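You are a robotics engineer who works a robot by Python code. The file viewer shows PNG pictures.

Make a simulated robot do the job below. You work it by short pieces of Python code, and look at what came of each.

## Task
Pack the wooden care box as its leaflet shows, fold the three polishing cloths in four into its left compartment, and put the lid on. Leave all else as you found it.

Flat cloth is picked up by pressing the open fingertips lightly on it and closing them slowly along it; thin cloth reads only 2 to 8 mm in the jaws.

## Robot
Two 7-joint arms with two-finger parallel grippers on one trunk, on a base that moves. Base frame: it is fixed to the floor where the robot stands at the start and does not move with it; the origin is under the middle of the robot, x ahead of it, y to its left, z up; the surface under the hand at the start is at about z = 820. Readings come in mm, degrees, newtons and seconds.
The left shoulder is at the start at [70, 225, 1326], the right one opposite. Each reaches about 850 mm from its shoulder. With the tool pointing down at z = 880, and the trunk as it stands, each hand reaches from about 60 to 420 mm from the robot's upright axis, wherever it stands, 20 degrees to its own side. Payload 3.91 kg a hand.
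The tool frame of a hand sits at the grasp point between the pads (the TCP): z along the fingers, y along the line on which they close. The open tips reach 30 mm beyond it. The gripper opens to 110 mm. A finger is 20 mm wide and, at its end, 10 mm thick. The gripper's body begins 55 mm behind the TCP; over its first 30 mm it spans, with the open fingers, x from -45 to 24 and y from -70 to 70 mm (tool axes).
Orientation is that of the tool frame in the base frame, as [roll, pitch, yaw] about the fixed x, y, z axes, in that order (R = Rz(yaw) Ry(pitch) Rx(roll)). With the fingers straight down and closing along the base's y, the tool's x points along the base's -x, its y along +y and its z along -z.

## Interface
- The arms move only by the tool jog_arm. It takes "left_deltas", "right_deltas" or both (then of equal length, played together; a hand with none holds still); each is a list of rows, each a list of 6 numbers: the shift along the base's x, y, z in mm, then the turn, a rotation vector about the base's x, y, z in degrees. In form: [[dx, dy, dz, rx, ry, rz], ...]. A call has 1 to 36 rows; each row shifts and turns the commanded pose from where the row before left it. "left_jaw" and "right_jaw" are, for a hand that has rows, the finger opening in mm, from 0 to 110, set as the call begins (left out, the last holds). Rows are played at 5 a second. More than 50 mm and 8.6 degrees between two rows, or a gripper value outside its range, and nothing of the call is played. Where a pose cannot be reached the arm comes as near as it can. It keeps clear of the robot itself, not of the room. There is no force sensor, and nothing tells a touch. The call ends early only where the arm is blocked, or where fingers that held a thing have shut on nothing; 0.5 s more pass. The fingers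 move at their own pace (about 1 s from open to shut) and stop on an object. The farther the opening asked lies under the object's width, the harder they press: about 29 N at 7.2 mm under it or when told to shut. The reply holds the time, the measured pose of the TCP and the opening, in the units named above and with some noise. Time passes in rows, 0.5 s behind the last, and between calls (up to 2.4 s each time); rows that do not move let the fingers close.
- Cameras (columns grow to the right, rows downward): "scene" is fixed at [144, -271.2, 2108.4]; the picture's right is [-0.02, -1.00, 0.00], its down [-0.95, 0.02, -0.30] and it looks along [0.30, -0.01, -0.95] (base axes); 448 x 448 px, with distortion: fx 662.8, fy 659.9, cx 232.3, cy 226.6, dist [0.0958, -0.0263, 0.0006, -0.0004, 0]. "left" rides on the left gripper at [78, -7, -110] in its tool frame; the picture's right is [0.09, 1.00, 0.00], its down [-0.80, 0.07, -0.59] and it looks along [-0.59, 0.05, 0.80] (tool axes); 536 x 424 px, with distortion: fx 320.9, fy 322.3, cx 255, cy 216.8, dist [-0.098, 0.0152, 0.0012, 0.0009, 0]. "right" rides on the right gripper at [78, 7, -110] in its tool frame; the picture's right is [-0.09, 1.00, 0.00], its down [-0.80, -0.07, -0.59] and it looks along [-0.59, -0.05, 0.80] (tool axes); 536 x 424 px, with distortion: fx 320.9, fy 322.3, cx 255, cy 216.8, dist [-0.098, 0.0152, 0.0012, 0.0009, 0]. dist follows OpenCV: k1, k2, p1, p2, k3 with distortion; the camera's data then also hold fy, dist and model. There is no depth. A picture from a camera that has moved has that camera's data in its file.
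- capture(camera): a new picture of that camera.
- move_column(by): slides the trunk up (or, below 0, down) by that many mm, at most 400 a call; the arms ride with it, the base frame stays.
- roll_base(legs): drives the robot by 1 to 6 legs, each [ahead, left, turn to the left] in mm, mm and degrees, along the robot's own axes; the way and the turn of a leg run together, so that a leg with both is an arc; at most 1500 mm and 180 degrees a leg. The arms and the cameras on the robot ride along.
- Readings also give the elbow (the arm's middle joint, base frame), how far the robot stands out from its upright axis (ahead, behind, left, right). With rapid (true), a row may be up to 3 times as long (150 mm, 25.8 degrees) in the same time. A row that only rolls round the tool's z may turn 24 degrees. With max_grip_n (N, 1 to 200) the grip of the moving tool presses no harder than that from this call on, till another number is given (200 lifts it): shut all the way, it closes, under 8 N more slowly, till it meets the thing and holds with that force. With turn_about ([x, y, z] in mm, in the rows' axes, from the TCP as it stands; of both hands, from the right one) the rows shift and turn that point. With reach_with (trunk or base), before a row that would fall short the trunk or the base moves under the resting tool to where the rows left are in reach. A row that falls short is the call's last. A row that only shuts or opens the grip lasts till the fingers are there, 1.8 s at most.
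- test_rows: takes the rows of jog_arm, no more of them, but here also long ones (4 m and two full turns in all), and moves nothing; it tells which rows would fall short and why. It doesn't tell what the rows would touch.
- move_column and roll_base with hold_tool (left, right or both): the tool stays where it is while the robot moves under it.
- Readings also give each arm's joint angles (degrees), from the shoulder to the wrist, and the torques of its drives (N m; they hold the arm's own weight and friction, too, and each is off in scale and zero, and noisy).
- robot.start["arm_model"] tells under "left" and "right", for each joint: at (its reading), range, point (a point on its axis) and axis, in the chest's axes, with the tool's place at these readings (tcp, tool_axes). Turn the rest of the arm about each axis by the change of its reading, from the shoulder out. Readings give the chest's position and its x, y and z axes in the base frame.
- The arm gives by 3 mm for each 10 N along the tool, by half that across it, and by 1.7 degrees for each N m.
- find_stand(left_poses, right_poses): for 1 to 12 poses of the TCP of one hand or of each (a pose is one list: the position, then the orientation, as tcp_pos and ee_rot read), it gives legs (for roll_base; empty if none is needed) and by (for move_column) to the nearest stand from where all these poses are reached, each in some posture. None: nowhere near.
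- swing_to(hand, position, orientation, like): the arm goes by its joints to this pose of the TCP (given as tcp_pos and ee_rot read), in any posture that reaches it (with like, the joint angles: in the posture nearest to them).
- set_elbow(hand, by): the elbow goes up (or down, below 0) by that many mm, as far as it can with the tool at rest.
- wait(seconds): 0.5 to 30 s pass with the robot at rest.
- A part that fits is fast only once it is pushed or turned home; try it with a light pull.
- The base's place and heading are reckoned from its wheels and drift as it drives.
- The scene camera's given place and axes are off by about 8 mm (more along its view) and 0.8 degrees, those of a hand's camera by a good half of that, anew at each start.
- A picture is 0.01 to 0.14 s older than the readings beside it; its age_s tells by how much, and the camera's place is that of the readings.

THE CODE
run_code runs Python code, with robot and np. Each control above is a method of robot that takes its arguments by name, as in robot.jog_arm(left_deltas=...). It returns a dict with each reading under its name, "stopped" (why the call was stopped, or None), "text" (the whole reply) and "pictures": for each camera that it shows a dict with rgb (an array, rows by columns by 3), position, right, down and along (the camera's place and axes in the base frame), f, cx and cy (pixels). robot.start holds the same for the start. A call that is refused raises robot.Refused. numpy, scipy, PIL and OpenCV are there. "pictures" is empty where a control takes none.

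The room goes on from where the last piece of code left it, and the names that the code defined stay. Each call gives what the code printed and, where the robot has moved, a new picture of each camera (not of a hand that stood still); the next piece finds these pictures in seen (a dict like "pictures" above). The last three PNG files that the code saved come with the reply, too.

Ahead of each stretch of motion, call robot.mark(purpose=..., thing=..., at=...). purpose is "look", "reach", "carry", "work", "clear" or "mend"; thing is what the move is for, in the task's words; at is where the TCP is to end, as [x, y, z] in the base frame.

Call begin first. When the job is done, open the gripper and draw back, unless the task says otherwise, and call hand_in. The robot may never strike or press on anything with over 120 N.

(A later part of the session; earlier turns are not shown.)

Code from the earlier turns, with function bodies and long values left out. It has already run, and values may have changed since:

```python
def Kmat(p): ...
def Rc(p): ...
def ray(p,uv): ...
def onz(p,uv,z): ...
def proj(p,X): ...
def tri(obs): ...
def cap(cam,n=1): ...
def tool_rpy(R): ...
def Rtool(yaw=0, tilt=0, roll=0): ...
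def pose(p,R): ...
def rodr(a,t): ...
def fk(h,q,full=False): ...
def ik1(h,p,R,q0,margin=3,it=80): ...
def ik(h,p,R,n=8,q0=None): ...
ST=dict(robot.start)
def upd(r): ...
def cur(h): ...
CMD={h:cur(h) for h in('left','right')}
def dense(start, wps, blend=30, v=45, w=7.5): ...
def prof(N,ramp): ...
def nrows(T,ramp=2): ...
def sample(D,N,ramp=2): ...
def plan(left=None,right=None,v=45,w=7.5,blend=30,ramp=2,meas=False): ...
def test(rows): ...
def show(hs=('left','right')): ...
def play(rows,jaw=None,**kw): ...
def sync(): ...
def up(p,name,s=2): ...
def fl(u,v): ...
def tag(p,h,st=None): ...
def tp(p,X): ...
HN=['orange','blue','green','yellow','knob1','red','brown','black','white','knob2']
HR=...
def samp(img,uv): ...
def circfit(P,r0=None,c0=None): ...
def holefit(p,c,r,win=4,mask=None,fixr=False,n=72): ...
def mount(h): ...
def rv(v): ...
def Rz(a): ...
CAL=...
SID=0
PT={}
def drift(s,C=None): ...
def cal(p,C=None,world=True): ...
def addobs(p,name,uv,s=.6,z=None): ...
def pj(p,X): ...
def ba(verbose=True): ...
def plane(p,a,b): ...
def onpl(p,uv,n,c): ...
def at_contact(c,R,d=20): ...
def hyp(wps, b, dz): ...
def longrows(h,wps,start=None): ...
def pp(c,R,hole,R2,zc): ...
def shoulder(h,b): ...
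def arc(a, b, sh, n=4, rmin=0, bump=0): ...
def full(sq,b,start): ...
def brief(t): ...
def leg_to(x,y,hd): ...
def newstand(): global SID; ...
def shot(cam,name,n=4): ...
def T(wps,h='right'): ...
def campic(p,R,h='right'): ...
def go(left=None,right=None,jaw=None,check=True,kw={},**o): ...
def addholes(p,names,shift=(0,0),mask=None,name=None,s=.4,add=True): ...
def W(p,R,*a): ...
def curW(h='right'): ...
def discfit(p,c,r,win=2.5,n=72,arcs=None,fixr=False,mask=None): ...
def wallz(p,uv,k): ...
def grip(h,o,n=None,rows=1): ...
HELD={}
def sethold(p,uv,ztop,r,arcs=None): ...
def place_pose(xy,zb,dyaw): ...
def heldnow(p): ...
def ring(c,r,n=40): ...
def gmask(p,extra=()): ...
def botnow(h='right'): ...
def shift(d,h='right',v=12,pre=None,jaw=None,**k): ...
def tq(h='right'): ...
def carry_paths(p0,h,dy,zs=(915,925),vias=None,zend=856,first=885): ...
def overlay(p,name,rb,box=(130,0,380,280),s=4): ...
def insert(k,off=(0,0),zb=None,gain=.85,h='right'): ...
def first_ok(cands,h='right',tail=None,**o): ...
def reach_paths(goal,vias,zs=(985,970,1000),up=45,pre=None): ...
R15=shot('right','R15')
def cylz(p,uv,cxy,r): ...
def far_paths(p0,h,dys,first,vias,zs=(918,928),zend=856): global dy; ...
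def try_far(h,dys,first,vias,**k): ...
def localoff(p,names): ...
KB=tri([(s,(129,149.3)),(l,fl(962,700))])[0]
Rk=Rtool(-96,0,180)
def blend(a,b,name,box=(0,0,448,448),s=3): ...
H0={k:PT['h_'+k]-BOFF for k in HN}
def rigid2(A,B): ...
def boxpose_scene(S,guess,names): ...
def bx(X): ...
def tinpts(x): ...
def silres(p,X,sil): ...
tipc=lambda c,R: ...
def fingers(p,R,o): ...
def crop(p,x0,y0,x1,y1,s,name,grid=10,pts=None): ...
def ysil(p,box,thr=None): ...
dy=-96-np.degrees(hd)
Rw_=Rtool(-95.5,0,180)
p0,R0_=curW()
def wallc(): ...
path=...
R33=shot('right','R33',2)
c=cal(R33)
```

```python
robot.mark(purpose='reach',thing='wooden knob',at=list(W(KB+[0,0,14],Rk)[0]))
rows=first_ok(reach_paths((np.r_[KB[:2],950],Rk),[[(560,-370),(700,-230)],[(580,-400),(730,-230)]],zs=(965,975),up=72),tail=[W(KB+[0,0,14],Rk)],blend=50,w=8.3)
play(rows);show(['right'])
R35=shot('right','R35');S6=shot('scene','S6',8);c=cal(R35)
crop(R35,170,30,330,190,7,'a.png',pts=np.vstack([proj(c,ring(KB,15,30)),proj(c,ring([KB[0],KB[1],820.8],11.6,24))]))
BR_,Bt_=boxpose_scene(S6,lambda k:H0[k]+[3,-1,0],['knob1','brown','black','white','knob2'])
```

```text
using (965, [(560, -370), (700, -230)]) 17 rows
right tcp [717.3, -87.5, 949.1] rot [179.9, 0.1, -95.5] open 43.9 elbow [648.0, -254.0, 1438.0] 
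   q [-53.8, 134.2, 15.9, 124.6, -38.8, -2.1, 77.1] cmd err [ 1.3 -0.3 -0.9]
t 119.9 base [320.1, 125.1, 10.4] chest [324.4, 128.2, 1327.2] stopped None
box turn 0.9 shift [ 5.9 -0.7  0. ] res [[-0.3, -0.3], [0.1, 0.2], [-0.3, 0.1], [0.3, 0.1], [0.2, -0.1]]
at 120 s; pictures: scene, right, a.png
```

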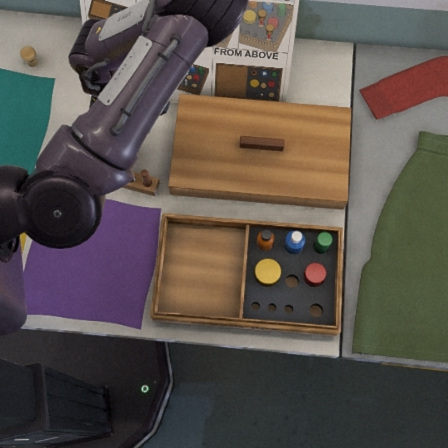

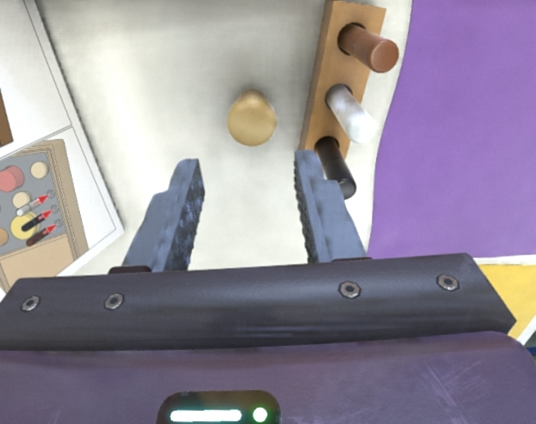

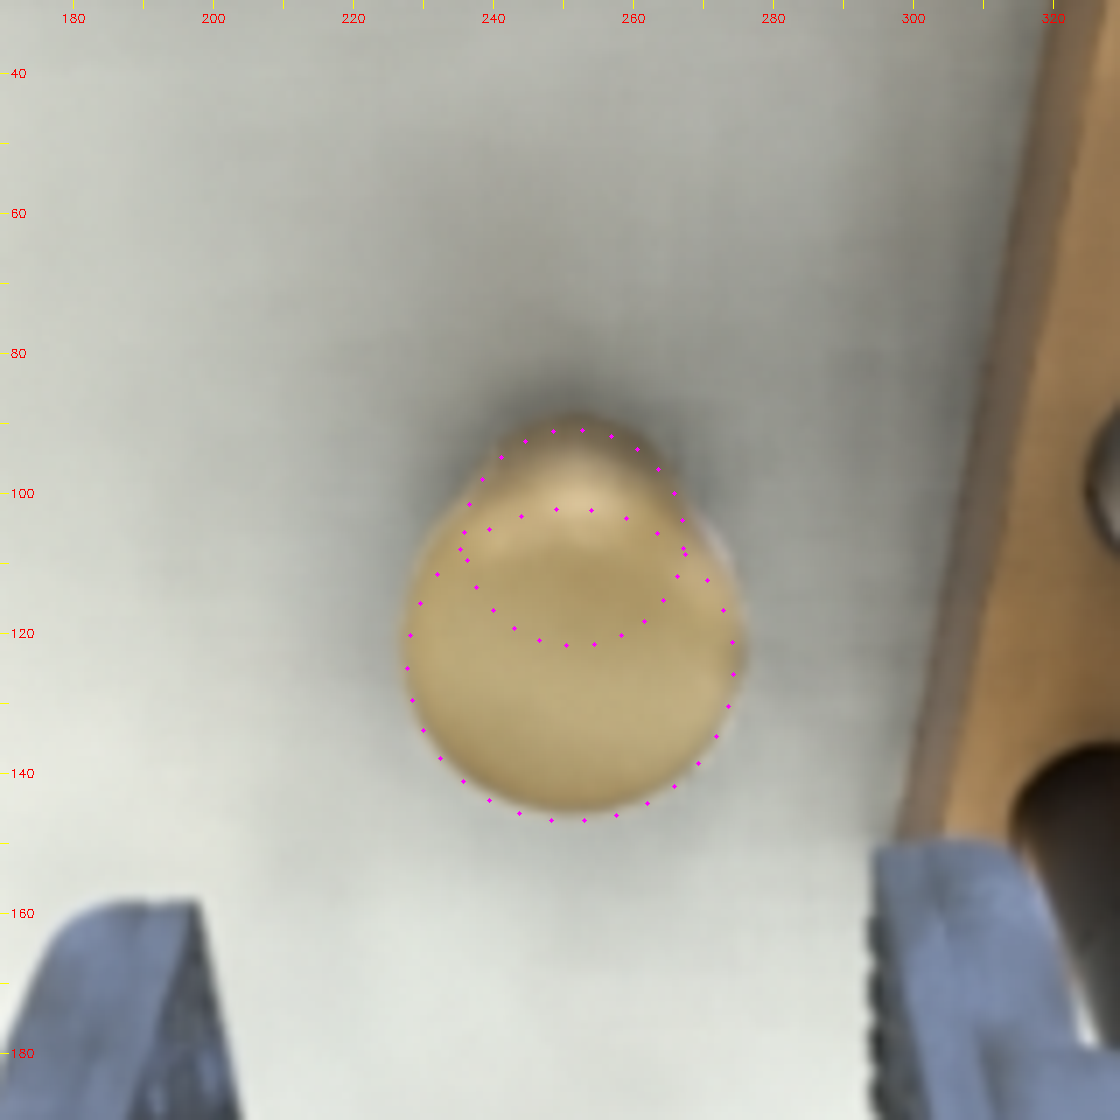

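```python
for k in HN: PT['h_'+k]=bx(H0[k])
f=discfit(c,[KB[0],KB[1]-1.5,820.8],11.8,win=2,arcs=[(35,145)],fixr=True);print('foot',f['c'],f['r'])
for z in(850,853,856):
    g=discfit(c,onz(c,(251.3,121.5),z),16,win=1.5,arcs=[(160,380)]);print(z,g['c'],g['r'])
K=f['c'][:2]
def grasp(target,R,v=18,n=20,gain=.8):
    Rd,td=drift(SID);e=Rd@(cur('right')[0]-CMD['right'][0])
    go(right=[W(np.array(target)-e*gain,R)],v=v,ramp=1);grip('right',0,n);show(['right'])
grasp([K[0],K[1],874],Rk)
R36=shot('right','R36');c=cal(R36)
crop(R36,180,90,320,240,7,'a.png',pts=np.vstack([proj(c,ring([K[0],K[1],853],16,30)),proj(c,ring([K[0],K[1],820.8],11.8,24))]))
```

```text
foot [711.5 -91.2 820.8] 11.792416224389651
850 [712.1 -88.3 850. ] 16.40763486924657
853 [711.8 -89.4 853. ] 16.169634275052193
856 [711.6 -90.5 856. ] 15.931404294722832
right hand would fall short: row 6 (row 6: joint 1, 2 at its end (1 is at the shoulder); short by 6.0 mm and 0.0 degrees; another posture of the arm reaches the last pose; with reach_with the robot looks for a place from which the rows are in reach)
Traceback (most recent call last):
  File "code68", line 10, in <module>
    grasp([K[0],K[1],874],Rk)
    ~~~~~^^^^^^^^^^^^^^^^^^^^
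  File "code68", line 9, in grasp
    go(right=[W(np.array(target)-e*gain,R)],v=v,ramp=1);grip('right',0,n);show(['right'])
    ~~^^^^^^^^^^^^^^^^^^^^^^^^^^^^^^^^^^^^^^^^^^^^^^^^^
  File "code19", line 6, in go
    if 'every row' not in t: print(t);raise RuntimeError('not in reach')
                                      ^^^^^^^^^^^^^^^^^^^^^^^^^^^^^^^^^^
RuntimeError: not in reach
at 120 s; pictures: scene
```

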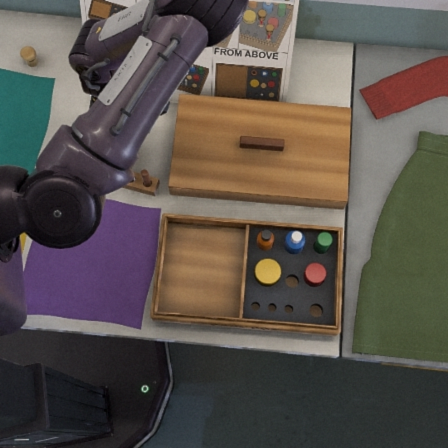

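```python
hk=PT['h_knob1']
for t in(0,-4,-8,-12,6):
    R=Rtool(-96,t,180);g_=W(at_contact([K[0],K[1],853],R,21),R)
    t1=brief(test(plan(right=[g_],v=18,ramp=1)))
    up_=[W(at_contact([K[0]+3,K[1]-3,925],R,21),R,25),W(at_contact([715,-230,955],R,21),R),W(at_contact([580,-380,955],R,21),R),W(at_contact([hk[0],hk[1],950],R,21),R),W(at_contact([hk[0],hk[1],860],R,21),R,20)]
    print(t,t1[:70],'|',brief(test(plan(right=[g_+(18,0)]+up_)))[:70])
```

```text
0 row 6 (row 6: joint 1, 2 at its end (1 is at the shoulder); short by 6 | OK
-4 OK | OK
-8 OK | OK
-12 OK | OK
6 row 5, 6 (row 5: joint 1, 2 at its end (1 is at the shoulder); short b | row 5 (row 5: joint 1, 2 at its end (1 is at the shoulder); short by 1
at 120 s; pictures: scene
```

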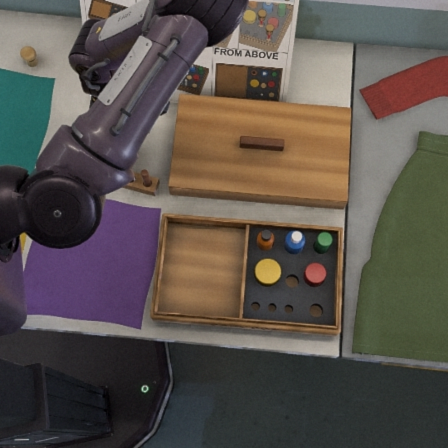

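```python
Rk2=Rtool(-96,-6,180)
grasp(at_contact([K[0],K[1],853.5],Rk2,21),Rk2)
R36=shot('right','R36');c=cal(R36)
crop(R36,180,90,320,240,7,'a.png',pts=np.vstack([proj(c,ring([K[0],K[1],856],16,30)),proj(c,ring([K[0],K[1],820.8],11.8,24))]))
```

```text
right tcp [716.0, -91.1, 874.3] rot [-179.9, 6.2, -95.4] open 30.6 elbow [681.0, -227.0, 1402.0] 
   q [-66.0, 140.2, 8.1, 116.2, -16.8, -4.5, 73.3] cmd err [ 1.5 -0.5 -0.8]
t 123.0 base [320.1, 125.1, 10.4] chest [324.6, 128.1, 1325.9] stopped None
at 123 s; pictures: scene, right, a.png
```

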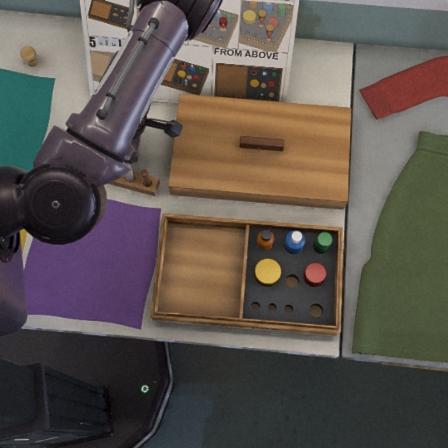

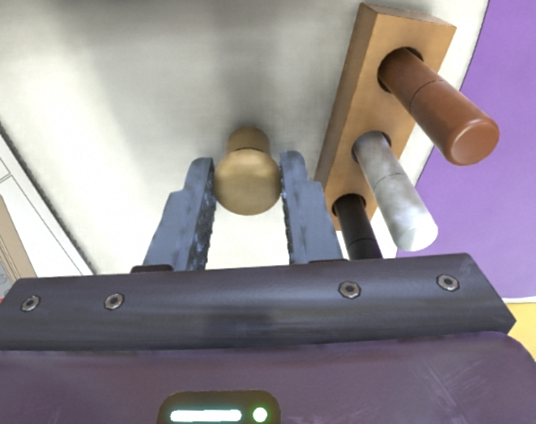

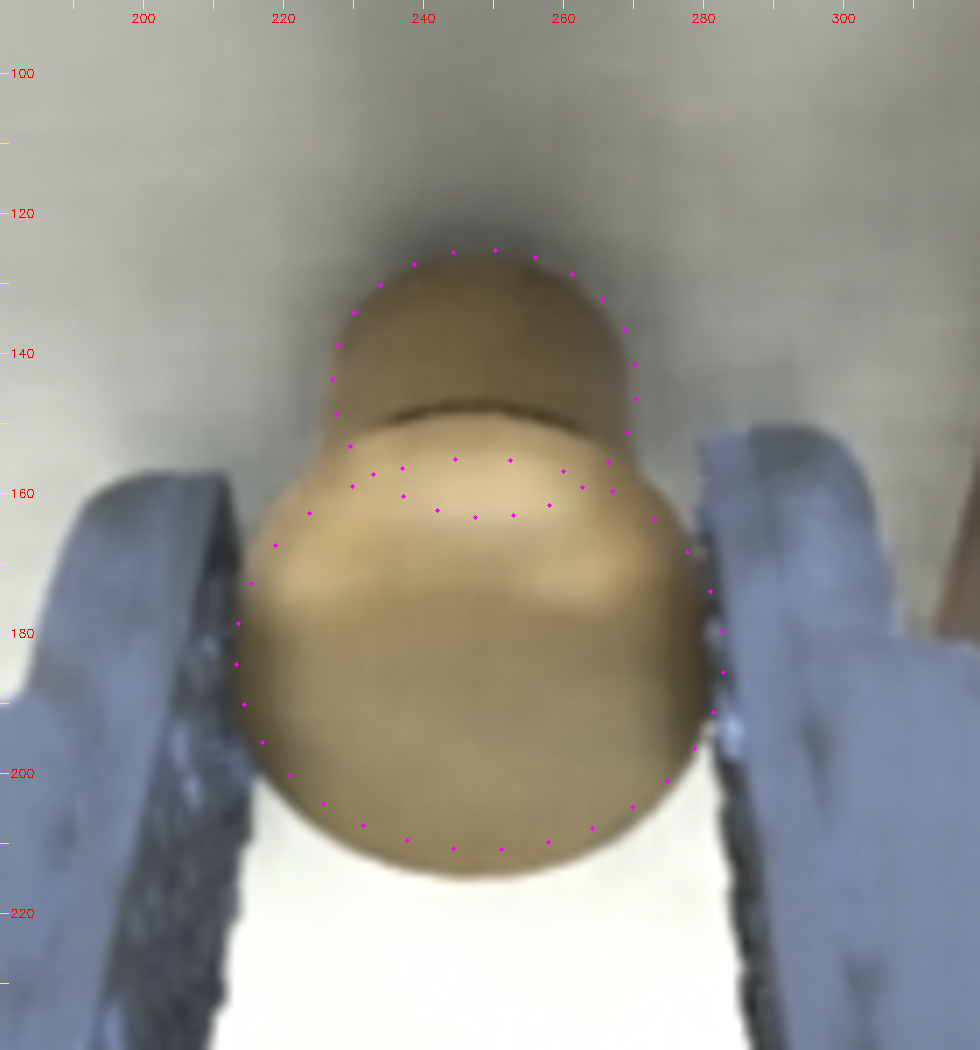

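```python
def sethold_foot(p,guess,r,h,arcs=[(30,150)],zf=None):
    c=cal(p);zf=zf or CAL['z_table'][0];f=discfit(c,np.r_[guess[:2],zf],r,win=2,arcs=arcs,fixr=True);Rd,td=drift(p['sid']);tcp=Rd@p['tcp']+td;R=Rd@p['Rt']
    HELD.update(top=R.T@(f['c']+[0,0,h]-tcp),bot=R.T@(f['c']-tcp),ax=R.T@[0,0,1.],r=r,uv=f['uv'],R=R,arcs=arcs);print('foot',f['c'],'in tool',HELD['bot'],f['r'],f['n'])
def footnow(p):
    c=cal(p);b=botnow();f=discfit(c,b,HELD['r'],win=2,arcs=HELD['arcs'],fixr=True);print('foot shift',np.round(f['c']-b,2).tolist(),f['n']);return f['c']-b
sethold_foot(R36,K,11.6,40)
rows=try_far(hk,(0,-10,10),(713,-93,895),[[(715,-230),(585,-385)],[(730,-240),(600,-400)]],zs=(922,930),zend=857)
robot.mark(purpose='carry',thing='wooden knob',at=list(W(*place_pose(hk,828,dy))[0]))
play(rows);show(['right'])
R37=shot('right','R37');fs=footnow(R37);overlay(R37,'a.png',11.6,(130,20,400,240),4)
lo=localoff(R37,['knob2','white','black','brown']);print(lo)
```

```text
foot [712.  -91.3 820.8] in tool [ 3.4  0.1 53.5] 11.59767932022992 22
(0, 922, [(715, -230), (585, -385)]) OK
right tcp [441.8, -417.5, 910.0] rot [-179.9, 6.2, -95.4] open 30.6 elbow [490.0, -350.0, 1444.0] 
   q [-6.4, 116.8, -98.0, 107.9, 15.5, 15.2, 14.8] cmd err [ 1.1 -0.5 -0.5]
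t 127.0 base [320.1, 125.1, 10.4] chest [322.8, 126.4, 1326.9] stopped None
foot shift [-0.12, 0.01, 0.0] 23
knob2 [0.05, -0.11] 60
white [-0.01, -0.24] 72
black [-0.03, -0.03] 42
[ 0.  -0.1]
at 127 s; pictures: scene, right, a.png
```

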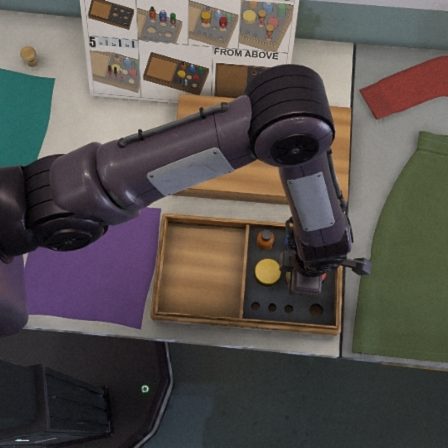

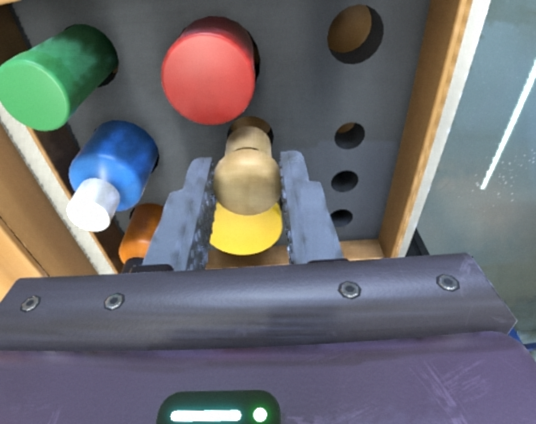

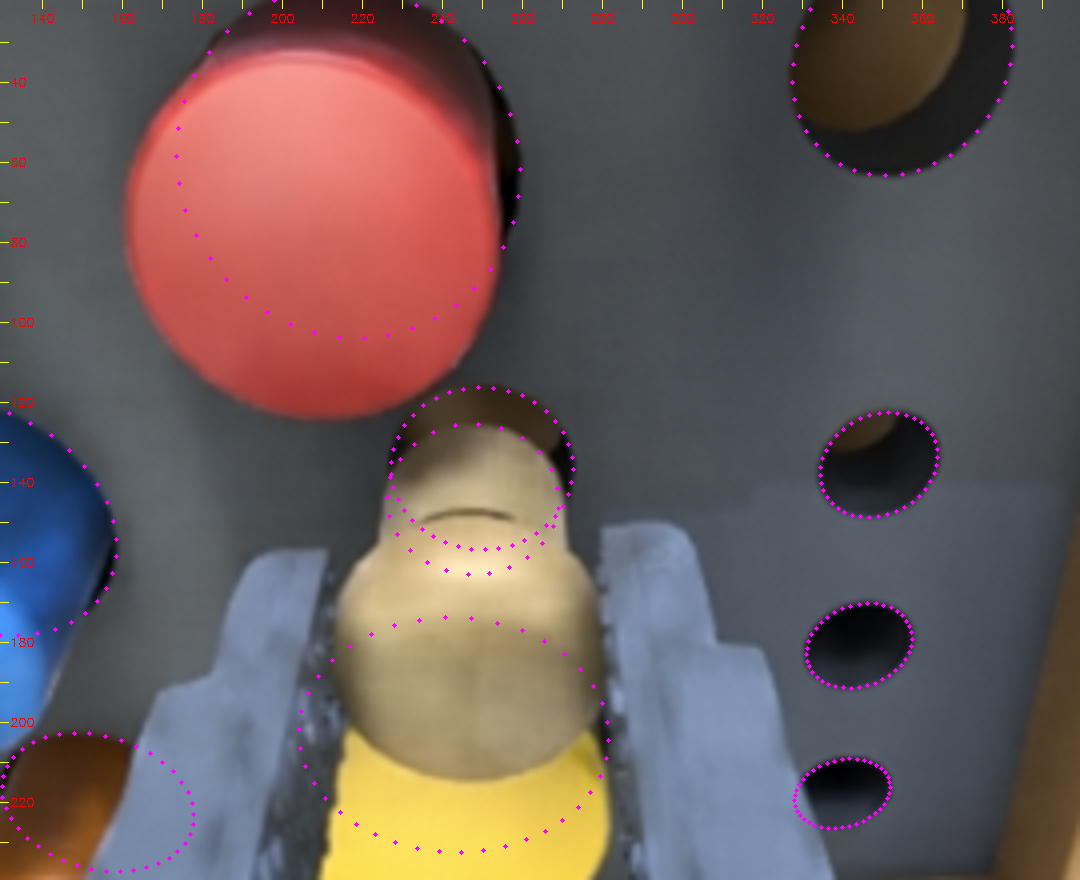

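```python
insert('knob1',lo-fs[:2],gain=.9,zb=828.8)
R38=shot('right','R38',2);crop(R38,180,90,320,240,5,'a.png')
robot.mark(purpose='clear',thing='wooden knob',at=list(CMD['right'][0]+[0,0,75]))
grip('right',42)
c=cal(R15);g=discfit(c,onz(c,(236.5,248),858),16,win=2,arcs=[(-10,190)]);KA=g['c'];print(KA,g['r'])
for Ra in(Rtool(-10,22,180),Rtool(-30,22,180),Rtool(10,22,180)):
    ca=np.r_[KA[:2],855]
    try:
        rows=first_ok(reach_paths((at_contact(ca,Ra,22+55),Ra),[[(590,-390),(740,-180),(830,40)],[(620,-420),(770,-200),(840,40)]],zs=(975,965),up=78),tail=[W(at_contact(ca,Ra,22),Ra,17)],blend=55,w=8.3);break
    except RuntimeError: pass
```

```text
bottom [ 435.6 -415.8  856.5] corr [-0.9  0.3]
torques [-0.62, 16.24, -2.48, -1.45, -0.09, 0.08, -0.07]
now [ 434.9 -416.   828.9] hole [ 434.5 -415.3  847.7] cmd err [ 1.4 -1.1 -0.5]
torques [-0.55, 15.72, -2.25, -1.0, -0.14, 0.08, -0.02]
[936.4 130.3 858. ] 15.951843218859949
using (975, [(590, -390), (740, -180), (830, 40)]) 23 rows
at 129 s; pictures: scene, right, a.png
```

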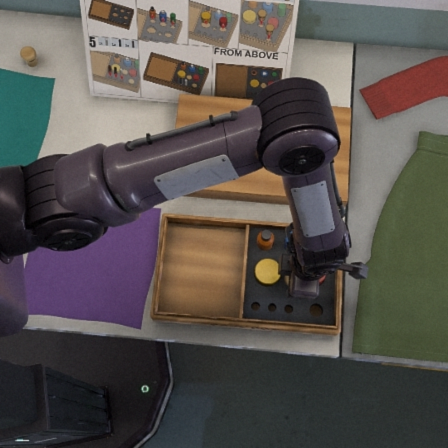

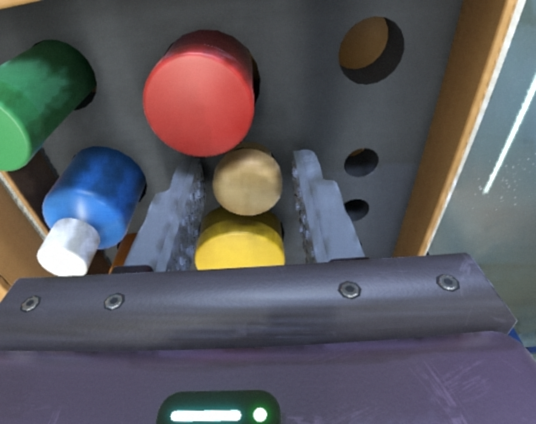

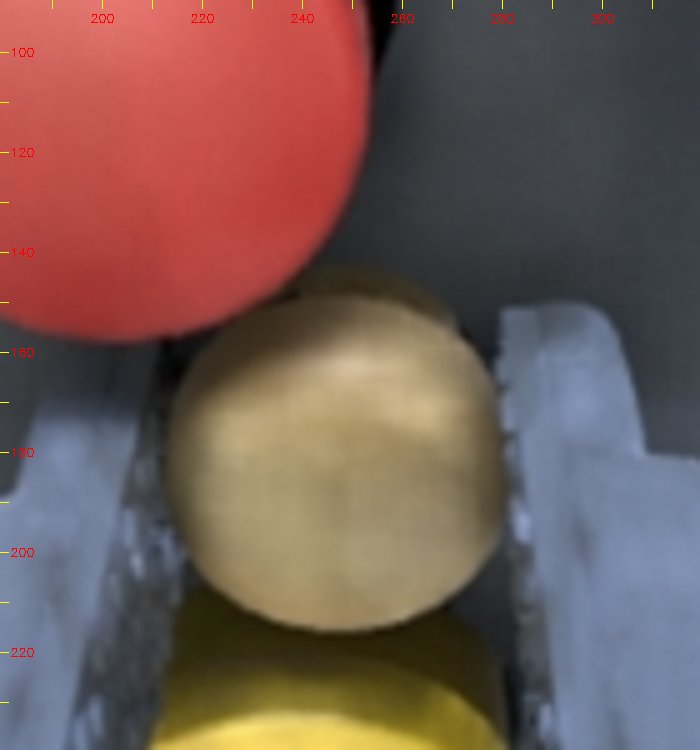

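```python
robot.mark(purpose='reach',thing='wooden knob',at=list(W(at_contact(ca,Ra,22),Ra)[0]))
play(rows);show(['right'])
R39=shot('right','R39');c=cal(R39)
crop(R39,170,50,330,210,6,'a.png',pts=np.vstack([proj(c,ring(KA,16,30)),proj(c,ring([KA[0],KA[1],820.8],11.6,24))]))
g=discfit(c,KA,16,win=2);print(g['c'],g['r'],g['n'])
```

```text
right tcp [912.4, 137.8, 926.1] rot [179.9, -22.1, -9.6] open 42.6 elbow [727.0, -97.0, 1289.0] 
   q [84.0, 17.2, -110.1, 75.6, -63.1, -22.2, -11.3] cmd err [ 1.8 -1.4 -0.3]
t 136.9 base [320.1, 125.1, 10.4] chest [325.4, 129.7, 1326.4] stopped None
[936.5 130.5 858. ] 15.81358851963967 70
at 137 s; pictures: scene, right, a.png
```

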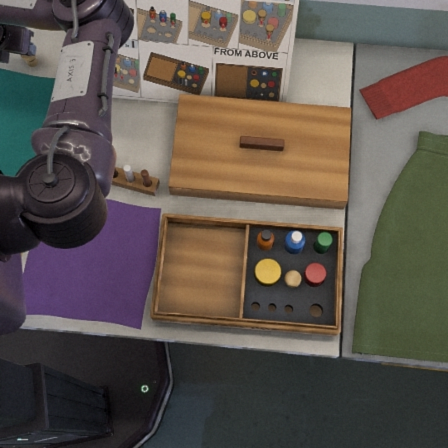

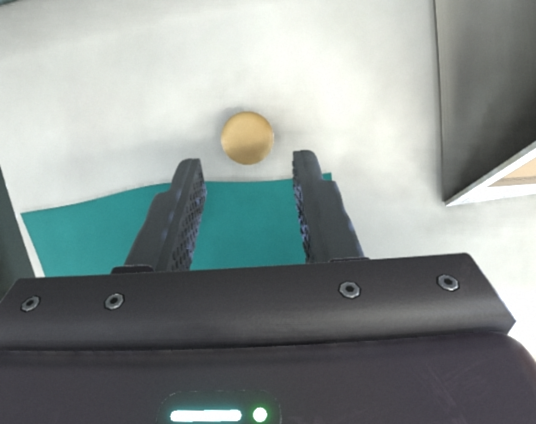

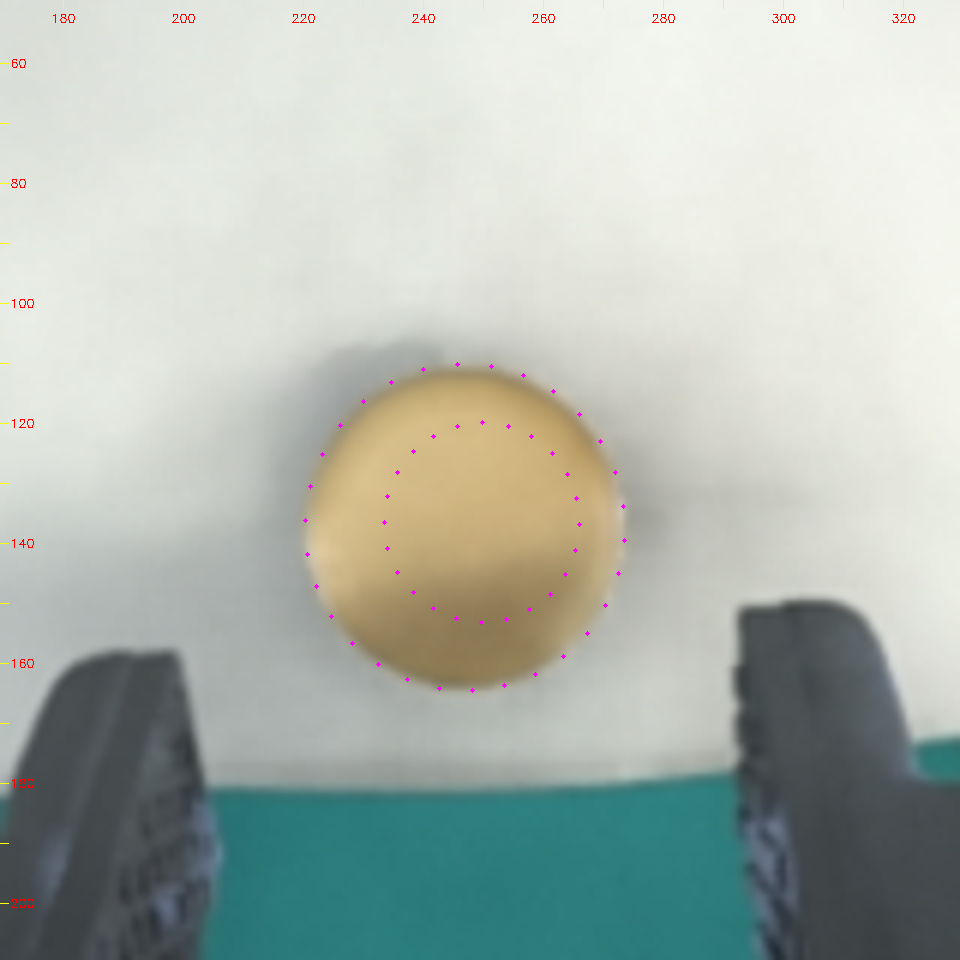

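```python
KA=g['c'];grasp(at_contact([KA[0],KA[1],855],Ra,22),Ra)
R40=shot('right','R40');c=cal(R40);sethold(R40,proj(c,KA),857,15.8,arcs=[(35,145),(215,325)])
print('knob moved',botnow()-np.r_[KA[:2],820.8])
crop(R40,180,110,320,250,5,'b.png',pts=np.vstack([proj(c,ring(botnow()+[0,0,36],15.8,30)),proj(c,ring(botnow(),11.6,24))]))
assert 28<ST['right_opening']<33
hk=PT['h_knob2']
rows=try_far(hk,(0,-10,8,-20),(925,130,875),[[(830,60),(765,-140),(610,-400)],[(830,60),(780,-160),(650,-420)]],zs=(922,930),zend=857)
robot.mark(purpose='carry',thing='wooden knob',at=list(W(*place_pose(hk,828,dy))[0]))
play(rows);show(['right'])
R41=shot('right','R41');heldnow(R41);overlay(R41,'a.png',11.6,(60,20,360,280),4)
lo=localoff(R41,['white','black','brown']);print(lo)
```

```text
right tcp [931.3, 136.1, 875.0] rot [179.8, -21.9, -9.5] open 30.4 elbow [723.0, -78.0, 1260.0] 
   q [78.5, 13.2, -112.6, 64.2, -56.0, -20.8, -17.7] cmd err [ 1.7 -0.9 -0.6]
t 139.5 base [320.1, 125.1, 10.4] chest [325.4, 129.7, 1326.4] stopped None
held top [ 1.   0.2 19.8] r 16.02 uv [247. 181.] n 41
knob moved [ 0.3 -0.  -0. ]
(0, 922, [(830, 60), (765, -140), (610, -400)]) OK
right tcp [376.5, -458.4, 911.1] rot [179.9, -21.9, -9.6] open 30.4 elbow [292.0, -328.0, 1427.0] 
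   q [56.3, 135.3, -146.6, 100.6, 14.3, 18.4, -102.5] cmd err [ 1.6 -1.  -0.1]
t 145.8 base [320.1, 125.1, 10.4] chest [321.6, 126.5, 1327.1] stopped None
top px [247.2 181.4] was [247. 181.] top shift [-0.2 -0.   0. ] bottom at [ 377.9 -460.1  856.9] axis [-0.0, -0.002, 1.0]
black [0.27, -0.16] 71
brown [0.28, -0.12] 68
[ 0.3 -0.1]
at 146 s; pictures: scene, right, b.png, a.png
```

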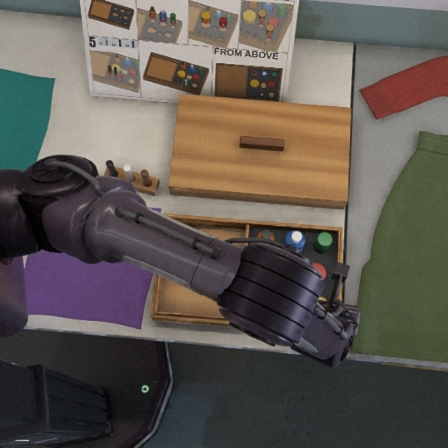

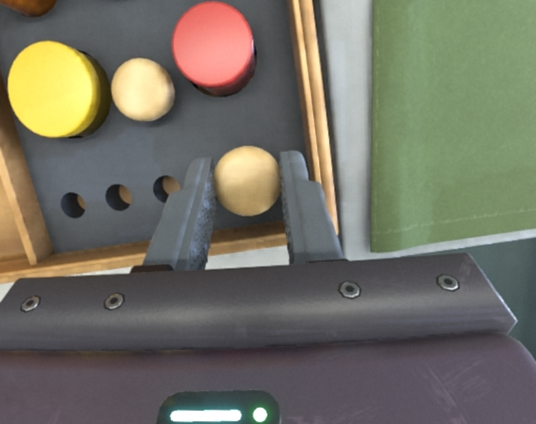

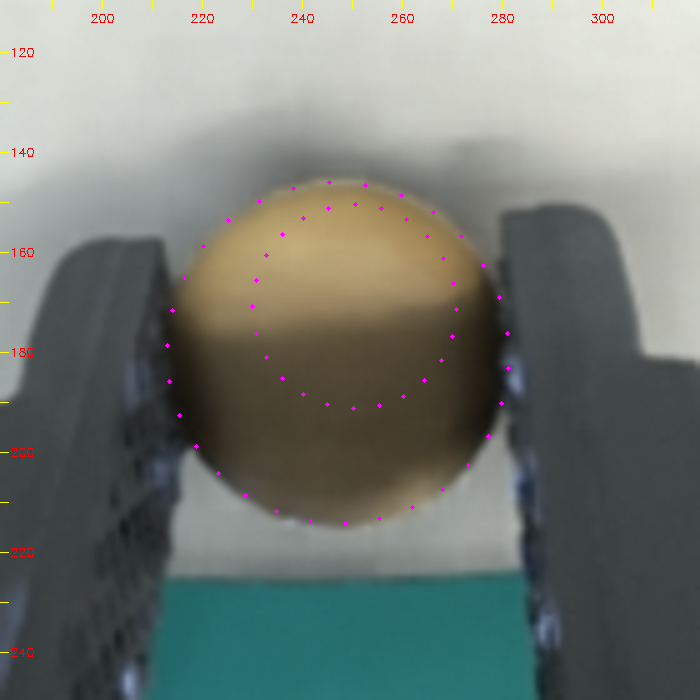

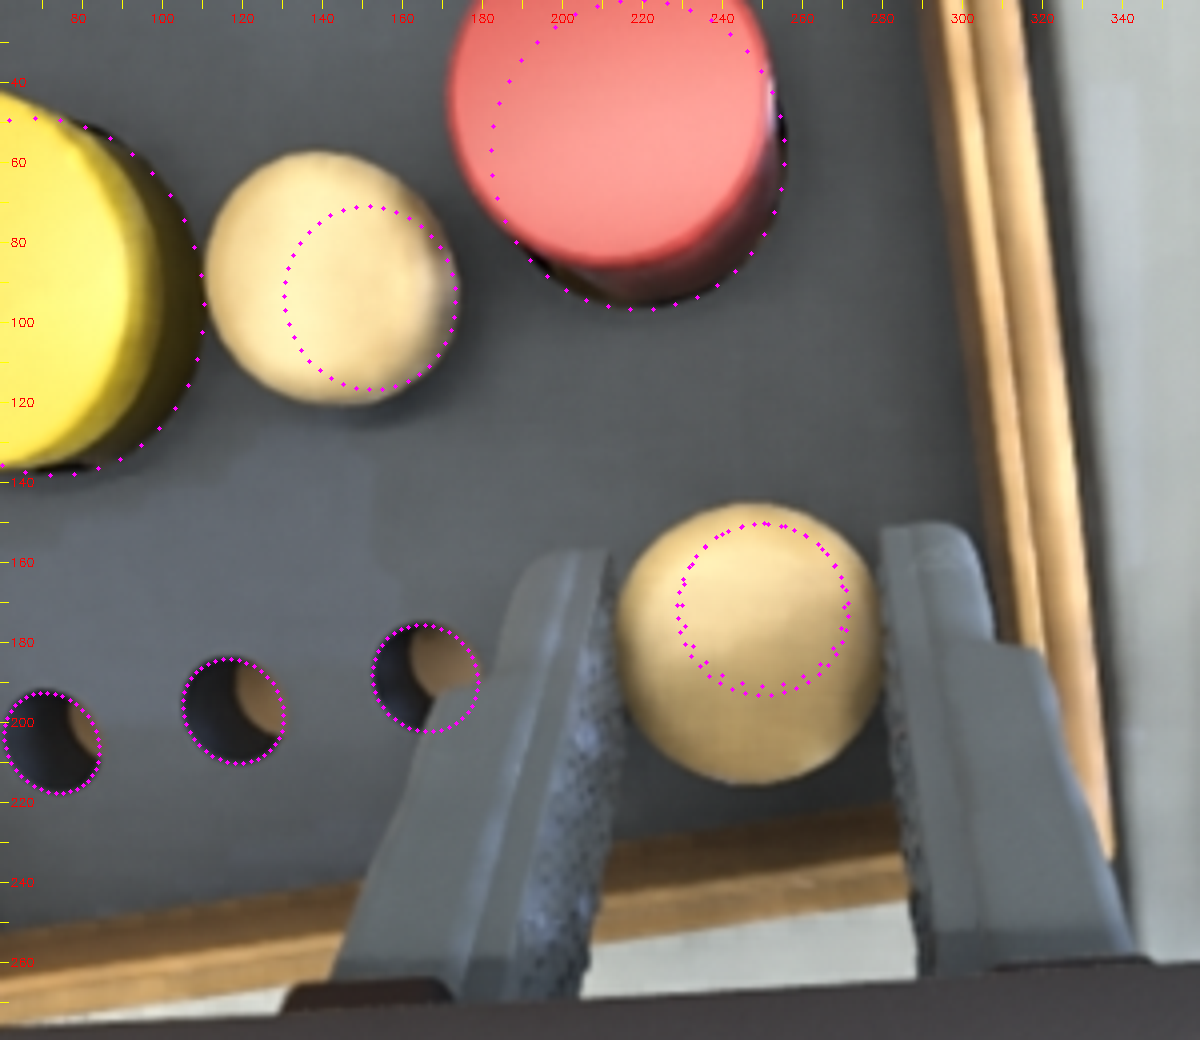

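```python
e0=cur('right')[0]-CMD['right'][0]
insert('knob2',lo,gain=.9,zb=841)
R42=shot('right','R42',2);heldnow(R42)
e1=cur('right')[0]-CMD['right'][0];print(e0,e1)
c=cal(R42);pw,Rw=curW();f=discfit(c,pw+Rw@HELD['top'],15.9,arcs=HELD['arcs']);print(f['r'],f['uv'])
if abs(e1[2]-e0[2])<.9 and np.linalg.norm(f['uv']-HELD['uv'])<1.5:
    shift([0,0,828.8-botnow()[2]],v=7);print(botnow(),cur('right')[0]-CMD['right'][0]);tq()
c=cal(R35)
ST_top={}
for k,uv in(('brown',(383.5,57)),('white',(362,128))):
    print(k,tri([(c,uv),(cal(R36),{'brown':(474,143),'white':(419,235)}[k])]))
crop(R35,310,10,420,210,6,'a.png');crop(R36,320,30,520,270,5,'b.png')
```

```text
bottom [ 377.9 -460.1  856.9] corr [-1.2  0.7]
torques [-8.94, 8.28, 0.96, -2.05, 0.79, 0.13, -0.07]
now [ 377.  -459.3  840.8] hole [ 376.3 -459.2  847.8] cmd err [ 2.  -0.8 -0.4]
torques [-8.64, 5.57, 1.64, -2.09, 0.61, 0.1, -0.08]
top px [247.1 181.4] was [247. 181.] top shift [-0.2 -0.   0. ] bottom at [ 377.  -459.3  840.8] axis [-0.0, -0.002, 1.0]
[ 1.6 -1.  -0.1] [ 2.  -0.8 -0.4]
16.152673279439888 [247.1 181.4]
[ 376.6 -459.1  829.1] [ 1.6 -0.6 -0.1]
torques [-9.12, 4.49, 2.01, -1.84, 0.56, 0.09, -0.02]
brown (array([ 642.2, -127.7,  900.5]), [array([ 0.4, -0.3]), array([-0.7,  0.4])])
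white (array([652.7, -95.2, 902. ]), [array([ 0.5, -0.2]), array([-0.8,  0.2])])
at 148 s; pictures: scene, right, a.png, b.png
```

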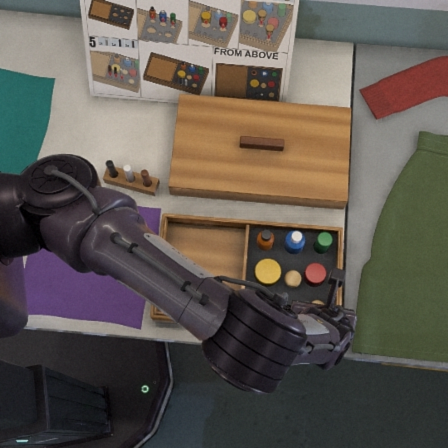

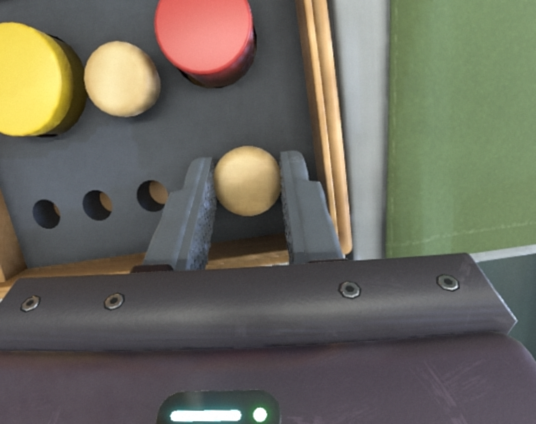

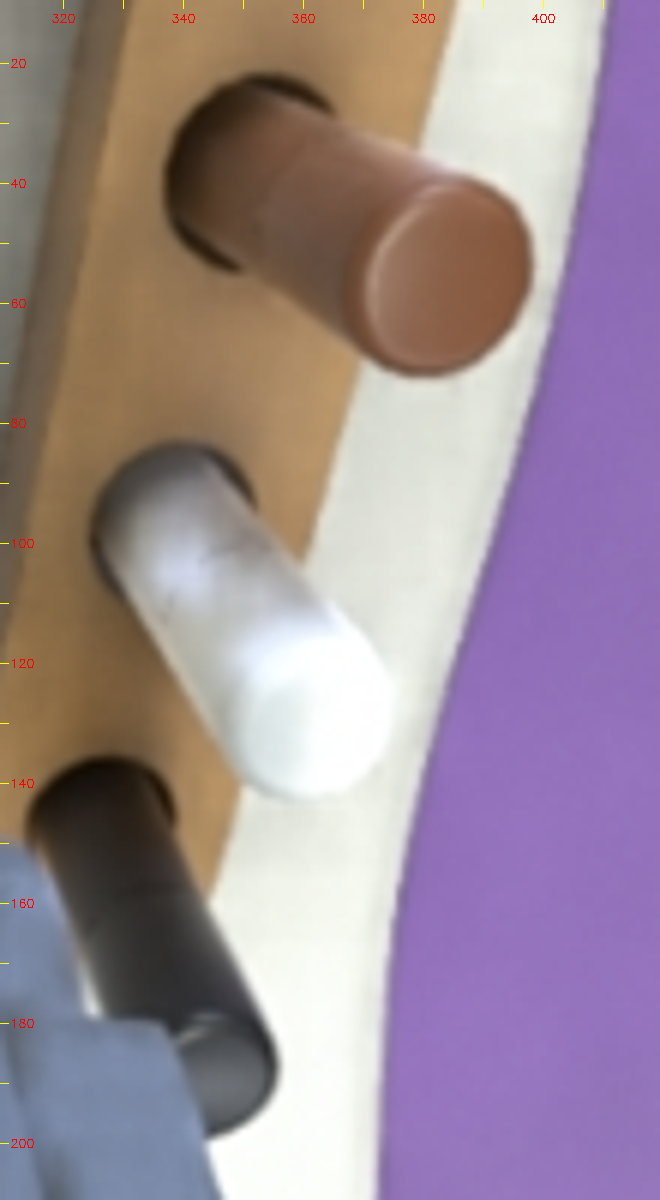

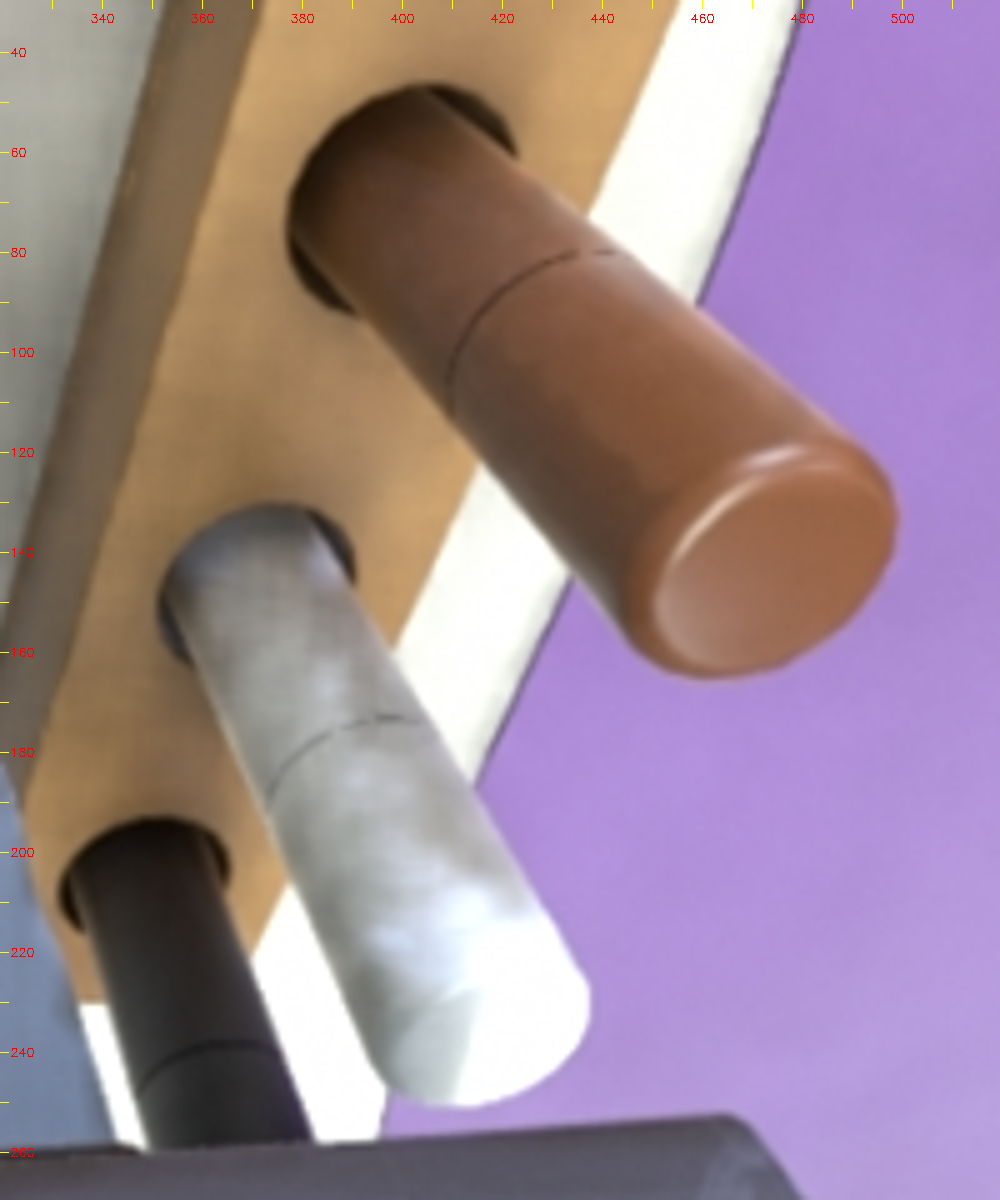

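```python
robot.mark(purpose='clear',thing='wooden knob',at=list(CMD['right'][0]+[0,0,75]))
grip('right',40)
SK={'brown':np.array([642.2,-127.7,901]),'white':np.array([652.7,-94,901]),'black':np.array([663,-59.5,901])}
Rs=Rtool(-107,0,180);Rs2=Rtool(-96,0,180)
def stick_tail(k,z=985):
    s=SK[k];h=PT['h_'+k]
    return [W(s+[0,0,8],Rs,16,0),W(np.r_[s[:2],z],Rs,25),W((655,-230,z+15),Rs),W((540,-355,z+20),Rs2),W((h[0],h[1],z+15),Rs2),W((h[0],h[1],912),Rs2,20)]
for key,path in reach_paths((SK['brown']+[0,0,60],Rs),[[(560,-390),(670,-250)],[(590,-410),(700,-250)]],zs=(975,965),up=78):
    print(key,brief(test(plan(right=path,blend=55,w=8.3)))[:60],'|',brief(test(plan(right=path+stick_tail('brown'),blend=45,w=8.3)))[:90])
```

```text
(975, [(560, -390), (670, -250)]) OK | OK
(975, [(590, -410), (700, -250)]) OK | OK
(965, [(560, -390), (670, -250)]) OK | OK
(965, [(590, -410), (700, -250)]) OK | OK
at 149 s; pictures: scene, right
```

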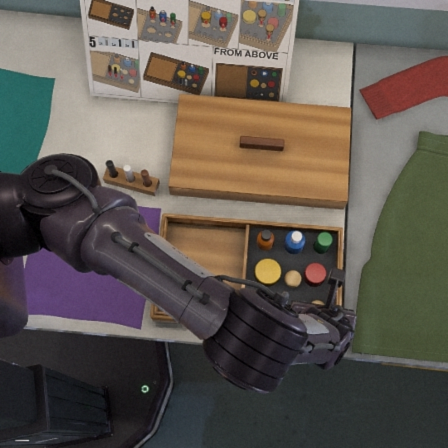

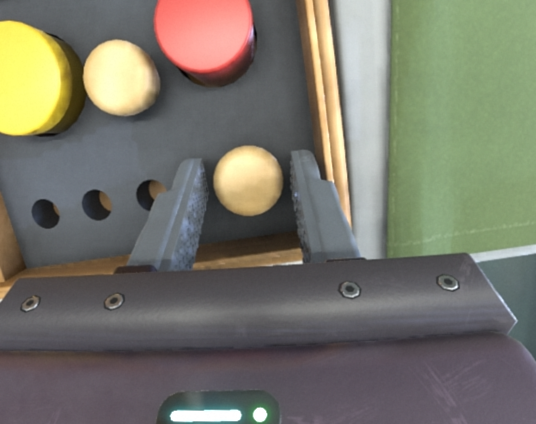

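```python
robot.mark(purpose='reach',thing='brown stick',at=list(W(SK['brown']+[0,0,8],Rs)[0]))
key,path=next(reach_paths((SK['brown']+[0,0,60],Rs),[[(560,-390),(670,-250)]],zs=(972,),up=78))
go(right=path,blend=55,w=8.3);show(['right'])
R43=shot('right','R43');c=cal(R43)
crop(R43,180,50,320,250,5,'a.png',pts=np.vstack([proj(c,ring(SK[k]-[0,0,dz],7.2,20)) for k in SK for dz in(0,55)]))
```

```text
right tcp [648.8, -125.8, 960.8] rot [180.0, -0.3, -106.5] open 40.5 elbow [515.0, -367.0, 1302.0] 
   q [38.9, 85.9, -63.1, 134.4, -74.7, -19.3, 72.0] cmd err [ 2.2 -0.1 -0.2]
t 152.6 base [320.1, 125.1, 10.4] chest [323.8, 127.7, 1326.2] stopped None
at 153 s; pictures: scene, right, a.png
```

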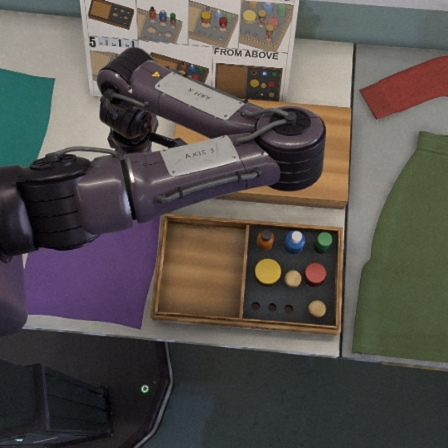

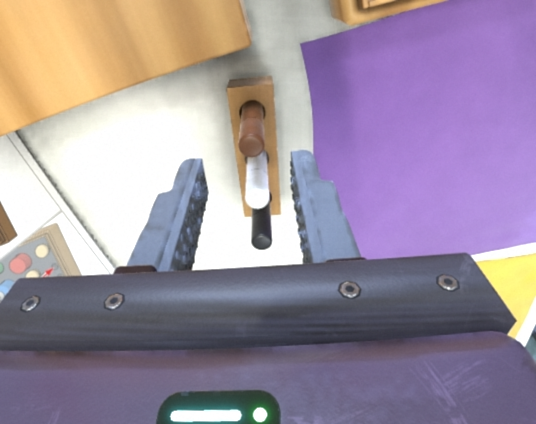

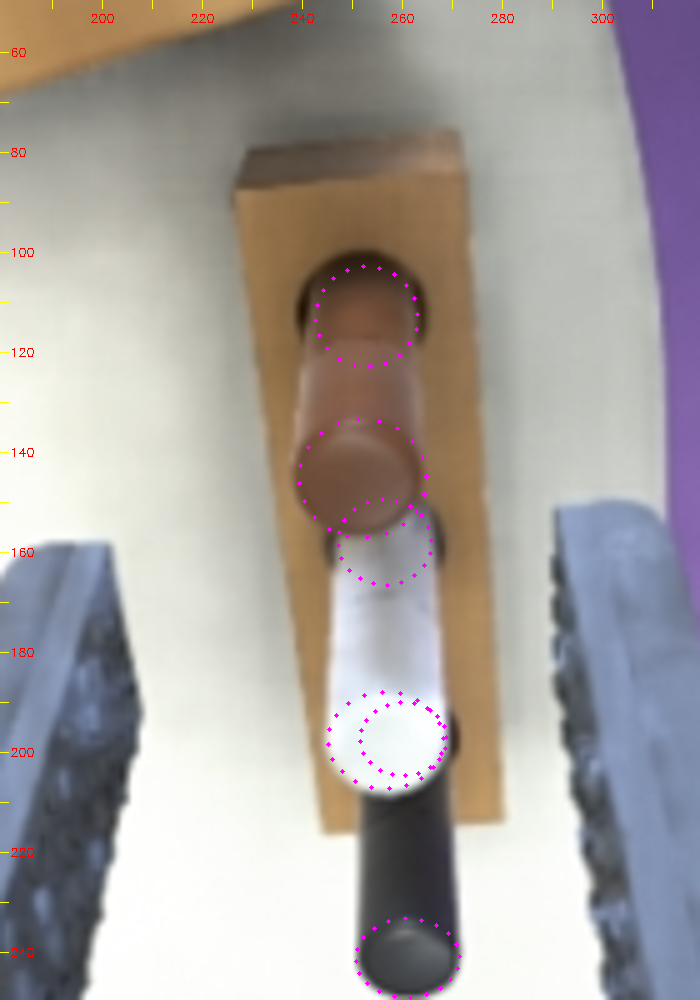

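```python
SK['brown']=onz(c,(251,144.4),901);SK['white']=onz(c,(256.8,198.6),901);SK['black']=onz(c,(261,241.5),901);print(SK)
def stick_pick(k):
    s=SK[k];grasp(s+[0,0,8],Rs,v=17)
    p=shot('right','Rs_'+k);pw,Rw=curW();c=cal(p)
    f=discfit(c,s,7.1,win=1.5,arcs=[(215,325)],fixr=True);print('top',f['c'],'in tool',Rw.T@(f['c']-pw))
    top=Rw.T@(np.r_[s[:2],901]-pw);top[1]=0.1;ax=Rw.T@[0,0,1.]
    HELD.update(top=top,bot=top-ax*LS,ax=ax,r=7.1,R=Rw,uv=f['uv'],arcs=[(215,325)])
    return p
LS=80.
R44=stick_pick('brown');crop(R44,200,90,300,230,6,'b.png')
assert 11<ST['right_opening']<16
def stick_rows(k,zend=862):
    global dy
    s=SK[k];h=PT['h_'+k];dy=11
    for z in(920,912):
      for vs in([(655,-235),(540,-350)],[(680,-240),(570,-380)]):
        path=[W(*place_pose(s,870,0),22,25),W(*place_pose(s+[2,-12,0],z-8,0),35,20)]+[W(*place_pose(v,z,dy*(i+1)/2)) for i,v in enumerate(vs)]+[W(*place_pose(h,z,dy),None,22),W(*place_pose(h,zend,dy),20)]
        t=test(plan(right=path,blend=45));t2=test(plan(right=path+[W(*place_pose(h,828,dy))],blend=45));print(z,vs,brief(t)[:60],brief(t2)[:60])
        if 'every row' in t and 'every row' in t2: return plan(right=path,blend=45)
    raise RuntimeError('no path')
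rows=stick_rows('brown')
robot.mark(purpose='carry',thing='brown stick',at=list(W(*place_pose(PT['h_brown'],828,dy))[0]))
play(rows);show(['right'])
R45_=shot('right','R45');c=cal(R45_);pw,Rw=curW()
crop(R45_,190,60,310,230,7,'a.png',pts=np.vstack([proj(c,ring(PT['h_'+k],HR[k])) for k in HN]+[proj(c,ring(botnow(),7.1,20)),proj(c,ring(pw+Rw@HELD['top'],7.1,20))]))
lo=localoff(R45_,['white','black']);print(lo,botnow())
```

```text
{'brown': array([ 642.5, -128.5,  901. ]), 'white': array([652.8, -93.4, 901. ]), 'black': array([663.1, -59.3, 901. ])}
right tcp [647.2, -127.4, 909.0] rot [-180.0, -0.1, -106.5] open 13.8 elbow [520.0, -363.0, 1283.0] 
   q [33.2, 82.6, -67.3, 127.7, -65.6, -25.3, 65.1] cmd err [ 2.  -1.  -0.2]
t 155.7 base [320.1, 125.1, 10.4] chest [323.8, 127.6, 1326.2] stopped None
top [ 643.2 -128.2  901. ] in tool [-1.3 -0.1  8. ]
920 [(655, -235), (540, -350)] OK OK
right tcp [392.5, -343.7, 949.9] rot [-179.9, -0.1, -95.4] open 13.8 elbow [400.0, -323.0, 1501.0] 
   q [19.8, 132.3, -118.0, 129.4, 1.7, -0.2, -2.6] cmd err [ 1.7 -0.7 -0.1]
t 159.8 base [320.1, 125.1, 10.4] chest [322.2, 126.7, 1326.0] stopped None
white [0.04, -0.16] 50
black [0.13, -0.18] 72
[ 0.1 -0.2] [ 386.7 -343.2  861.9]
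at 160 s; pictures: scene, right, b.png, a.png
```

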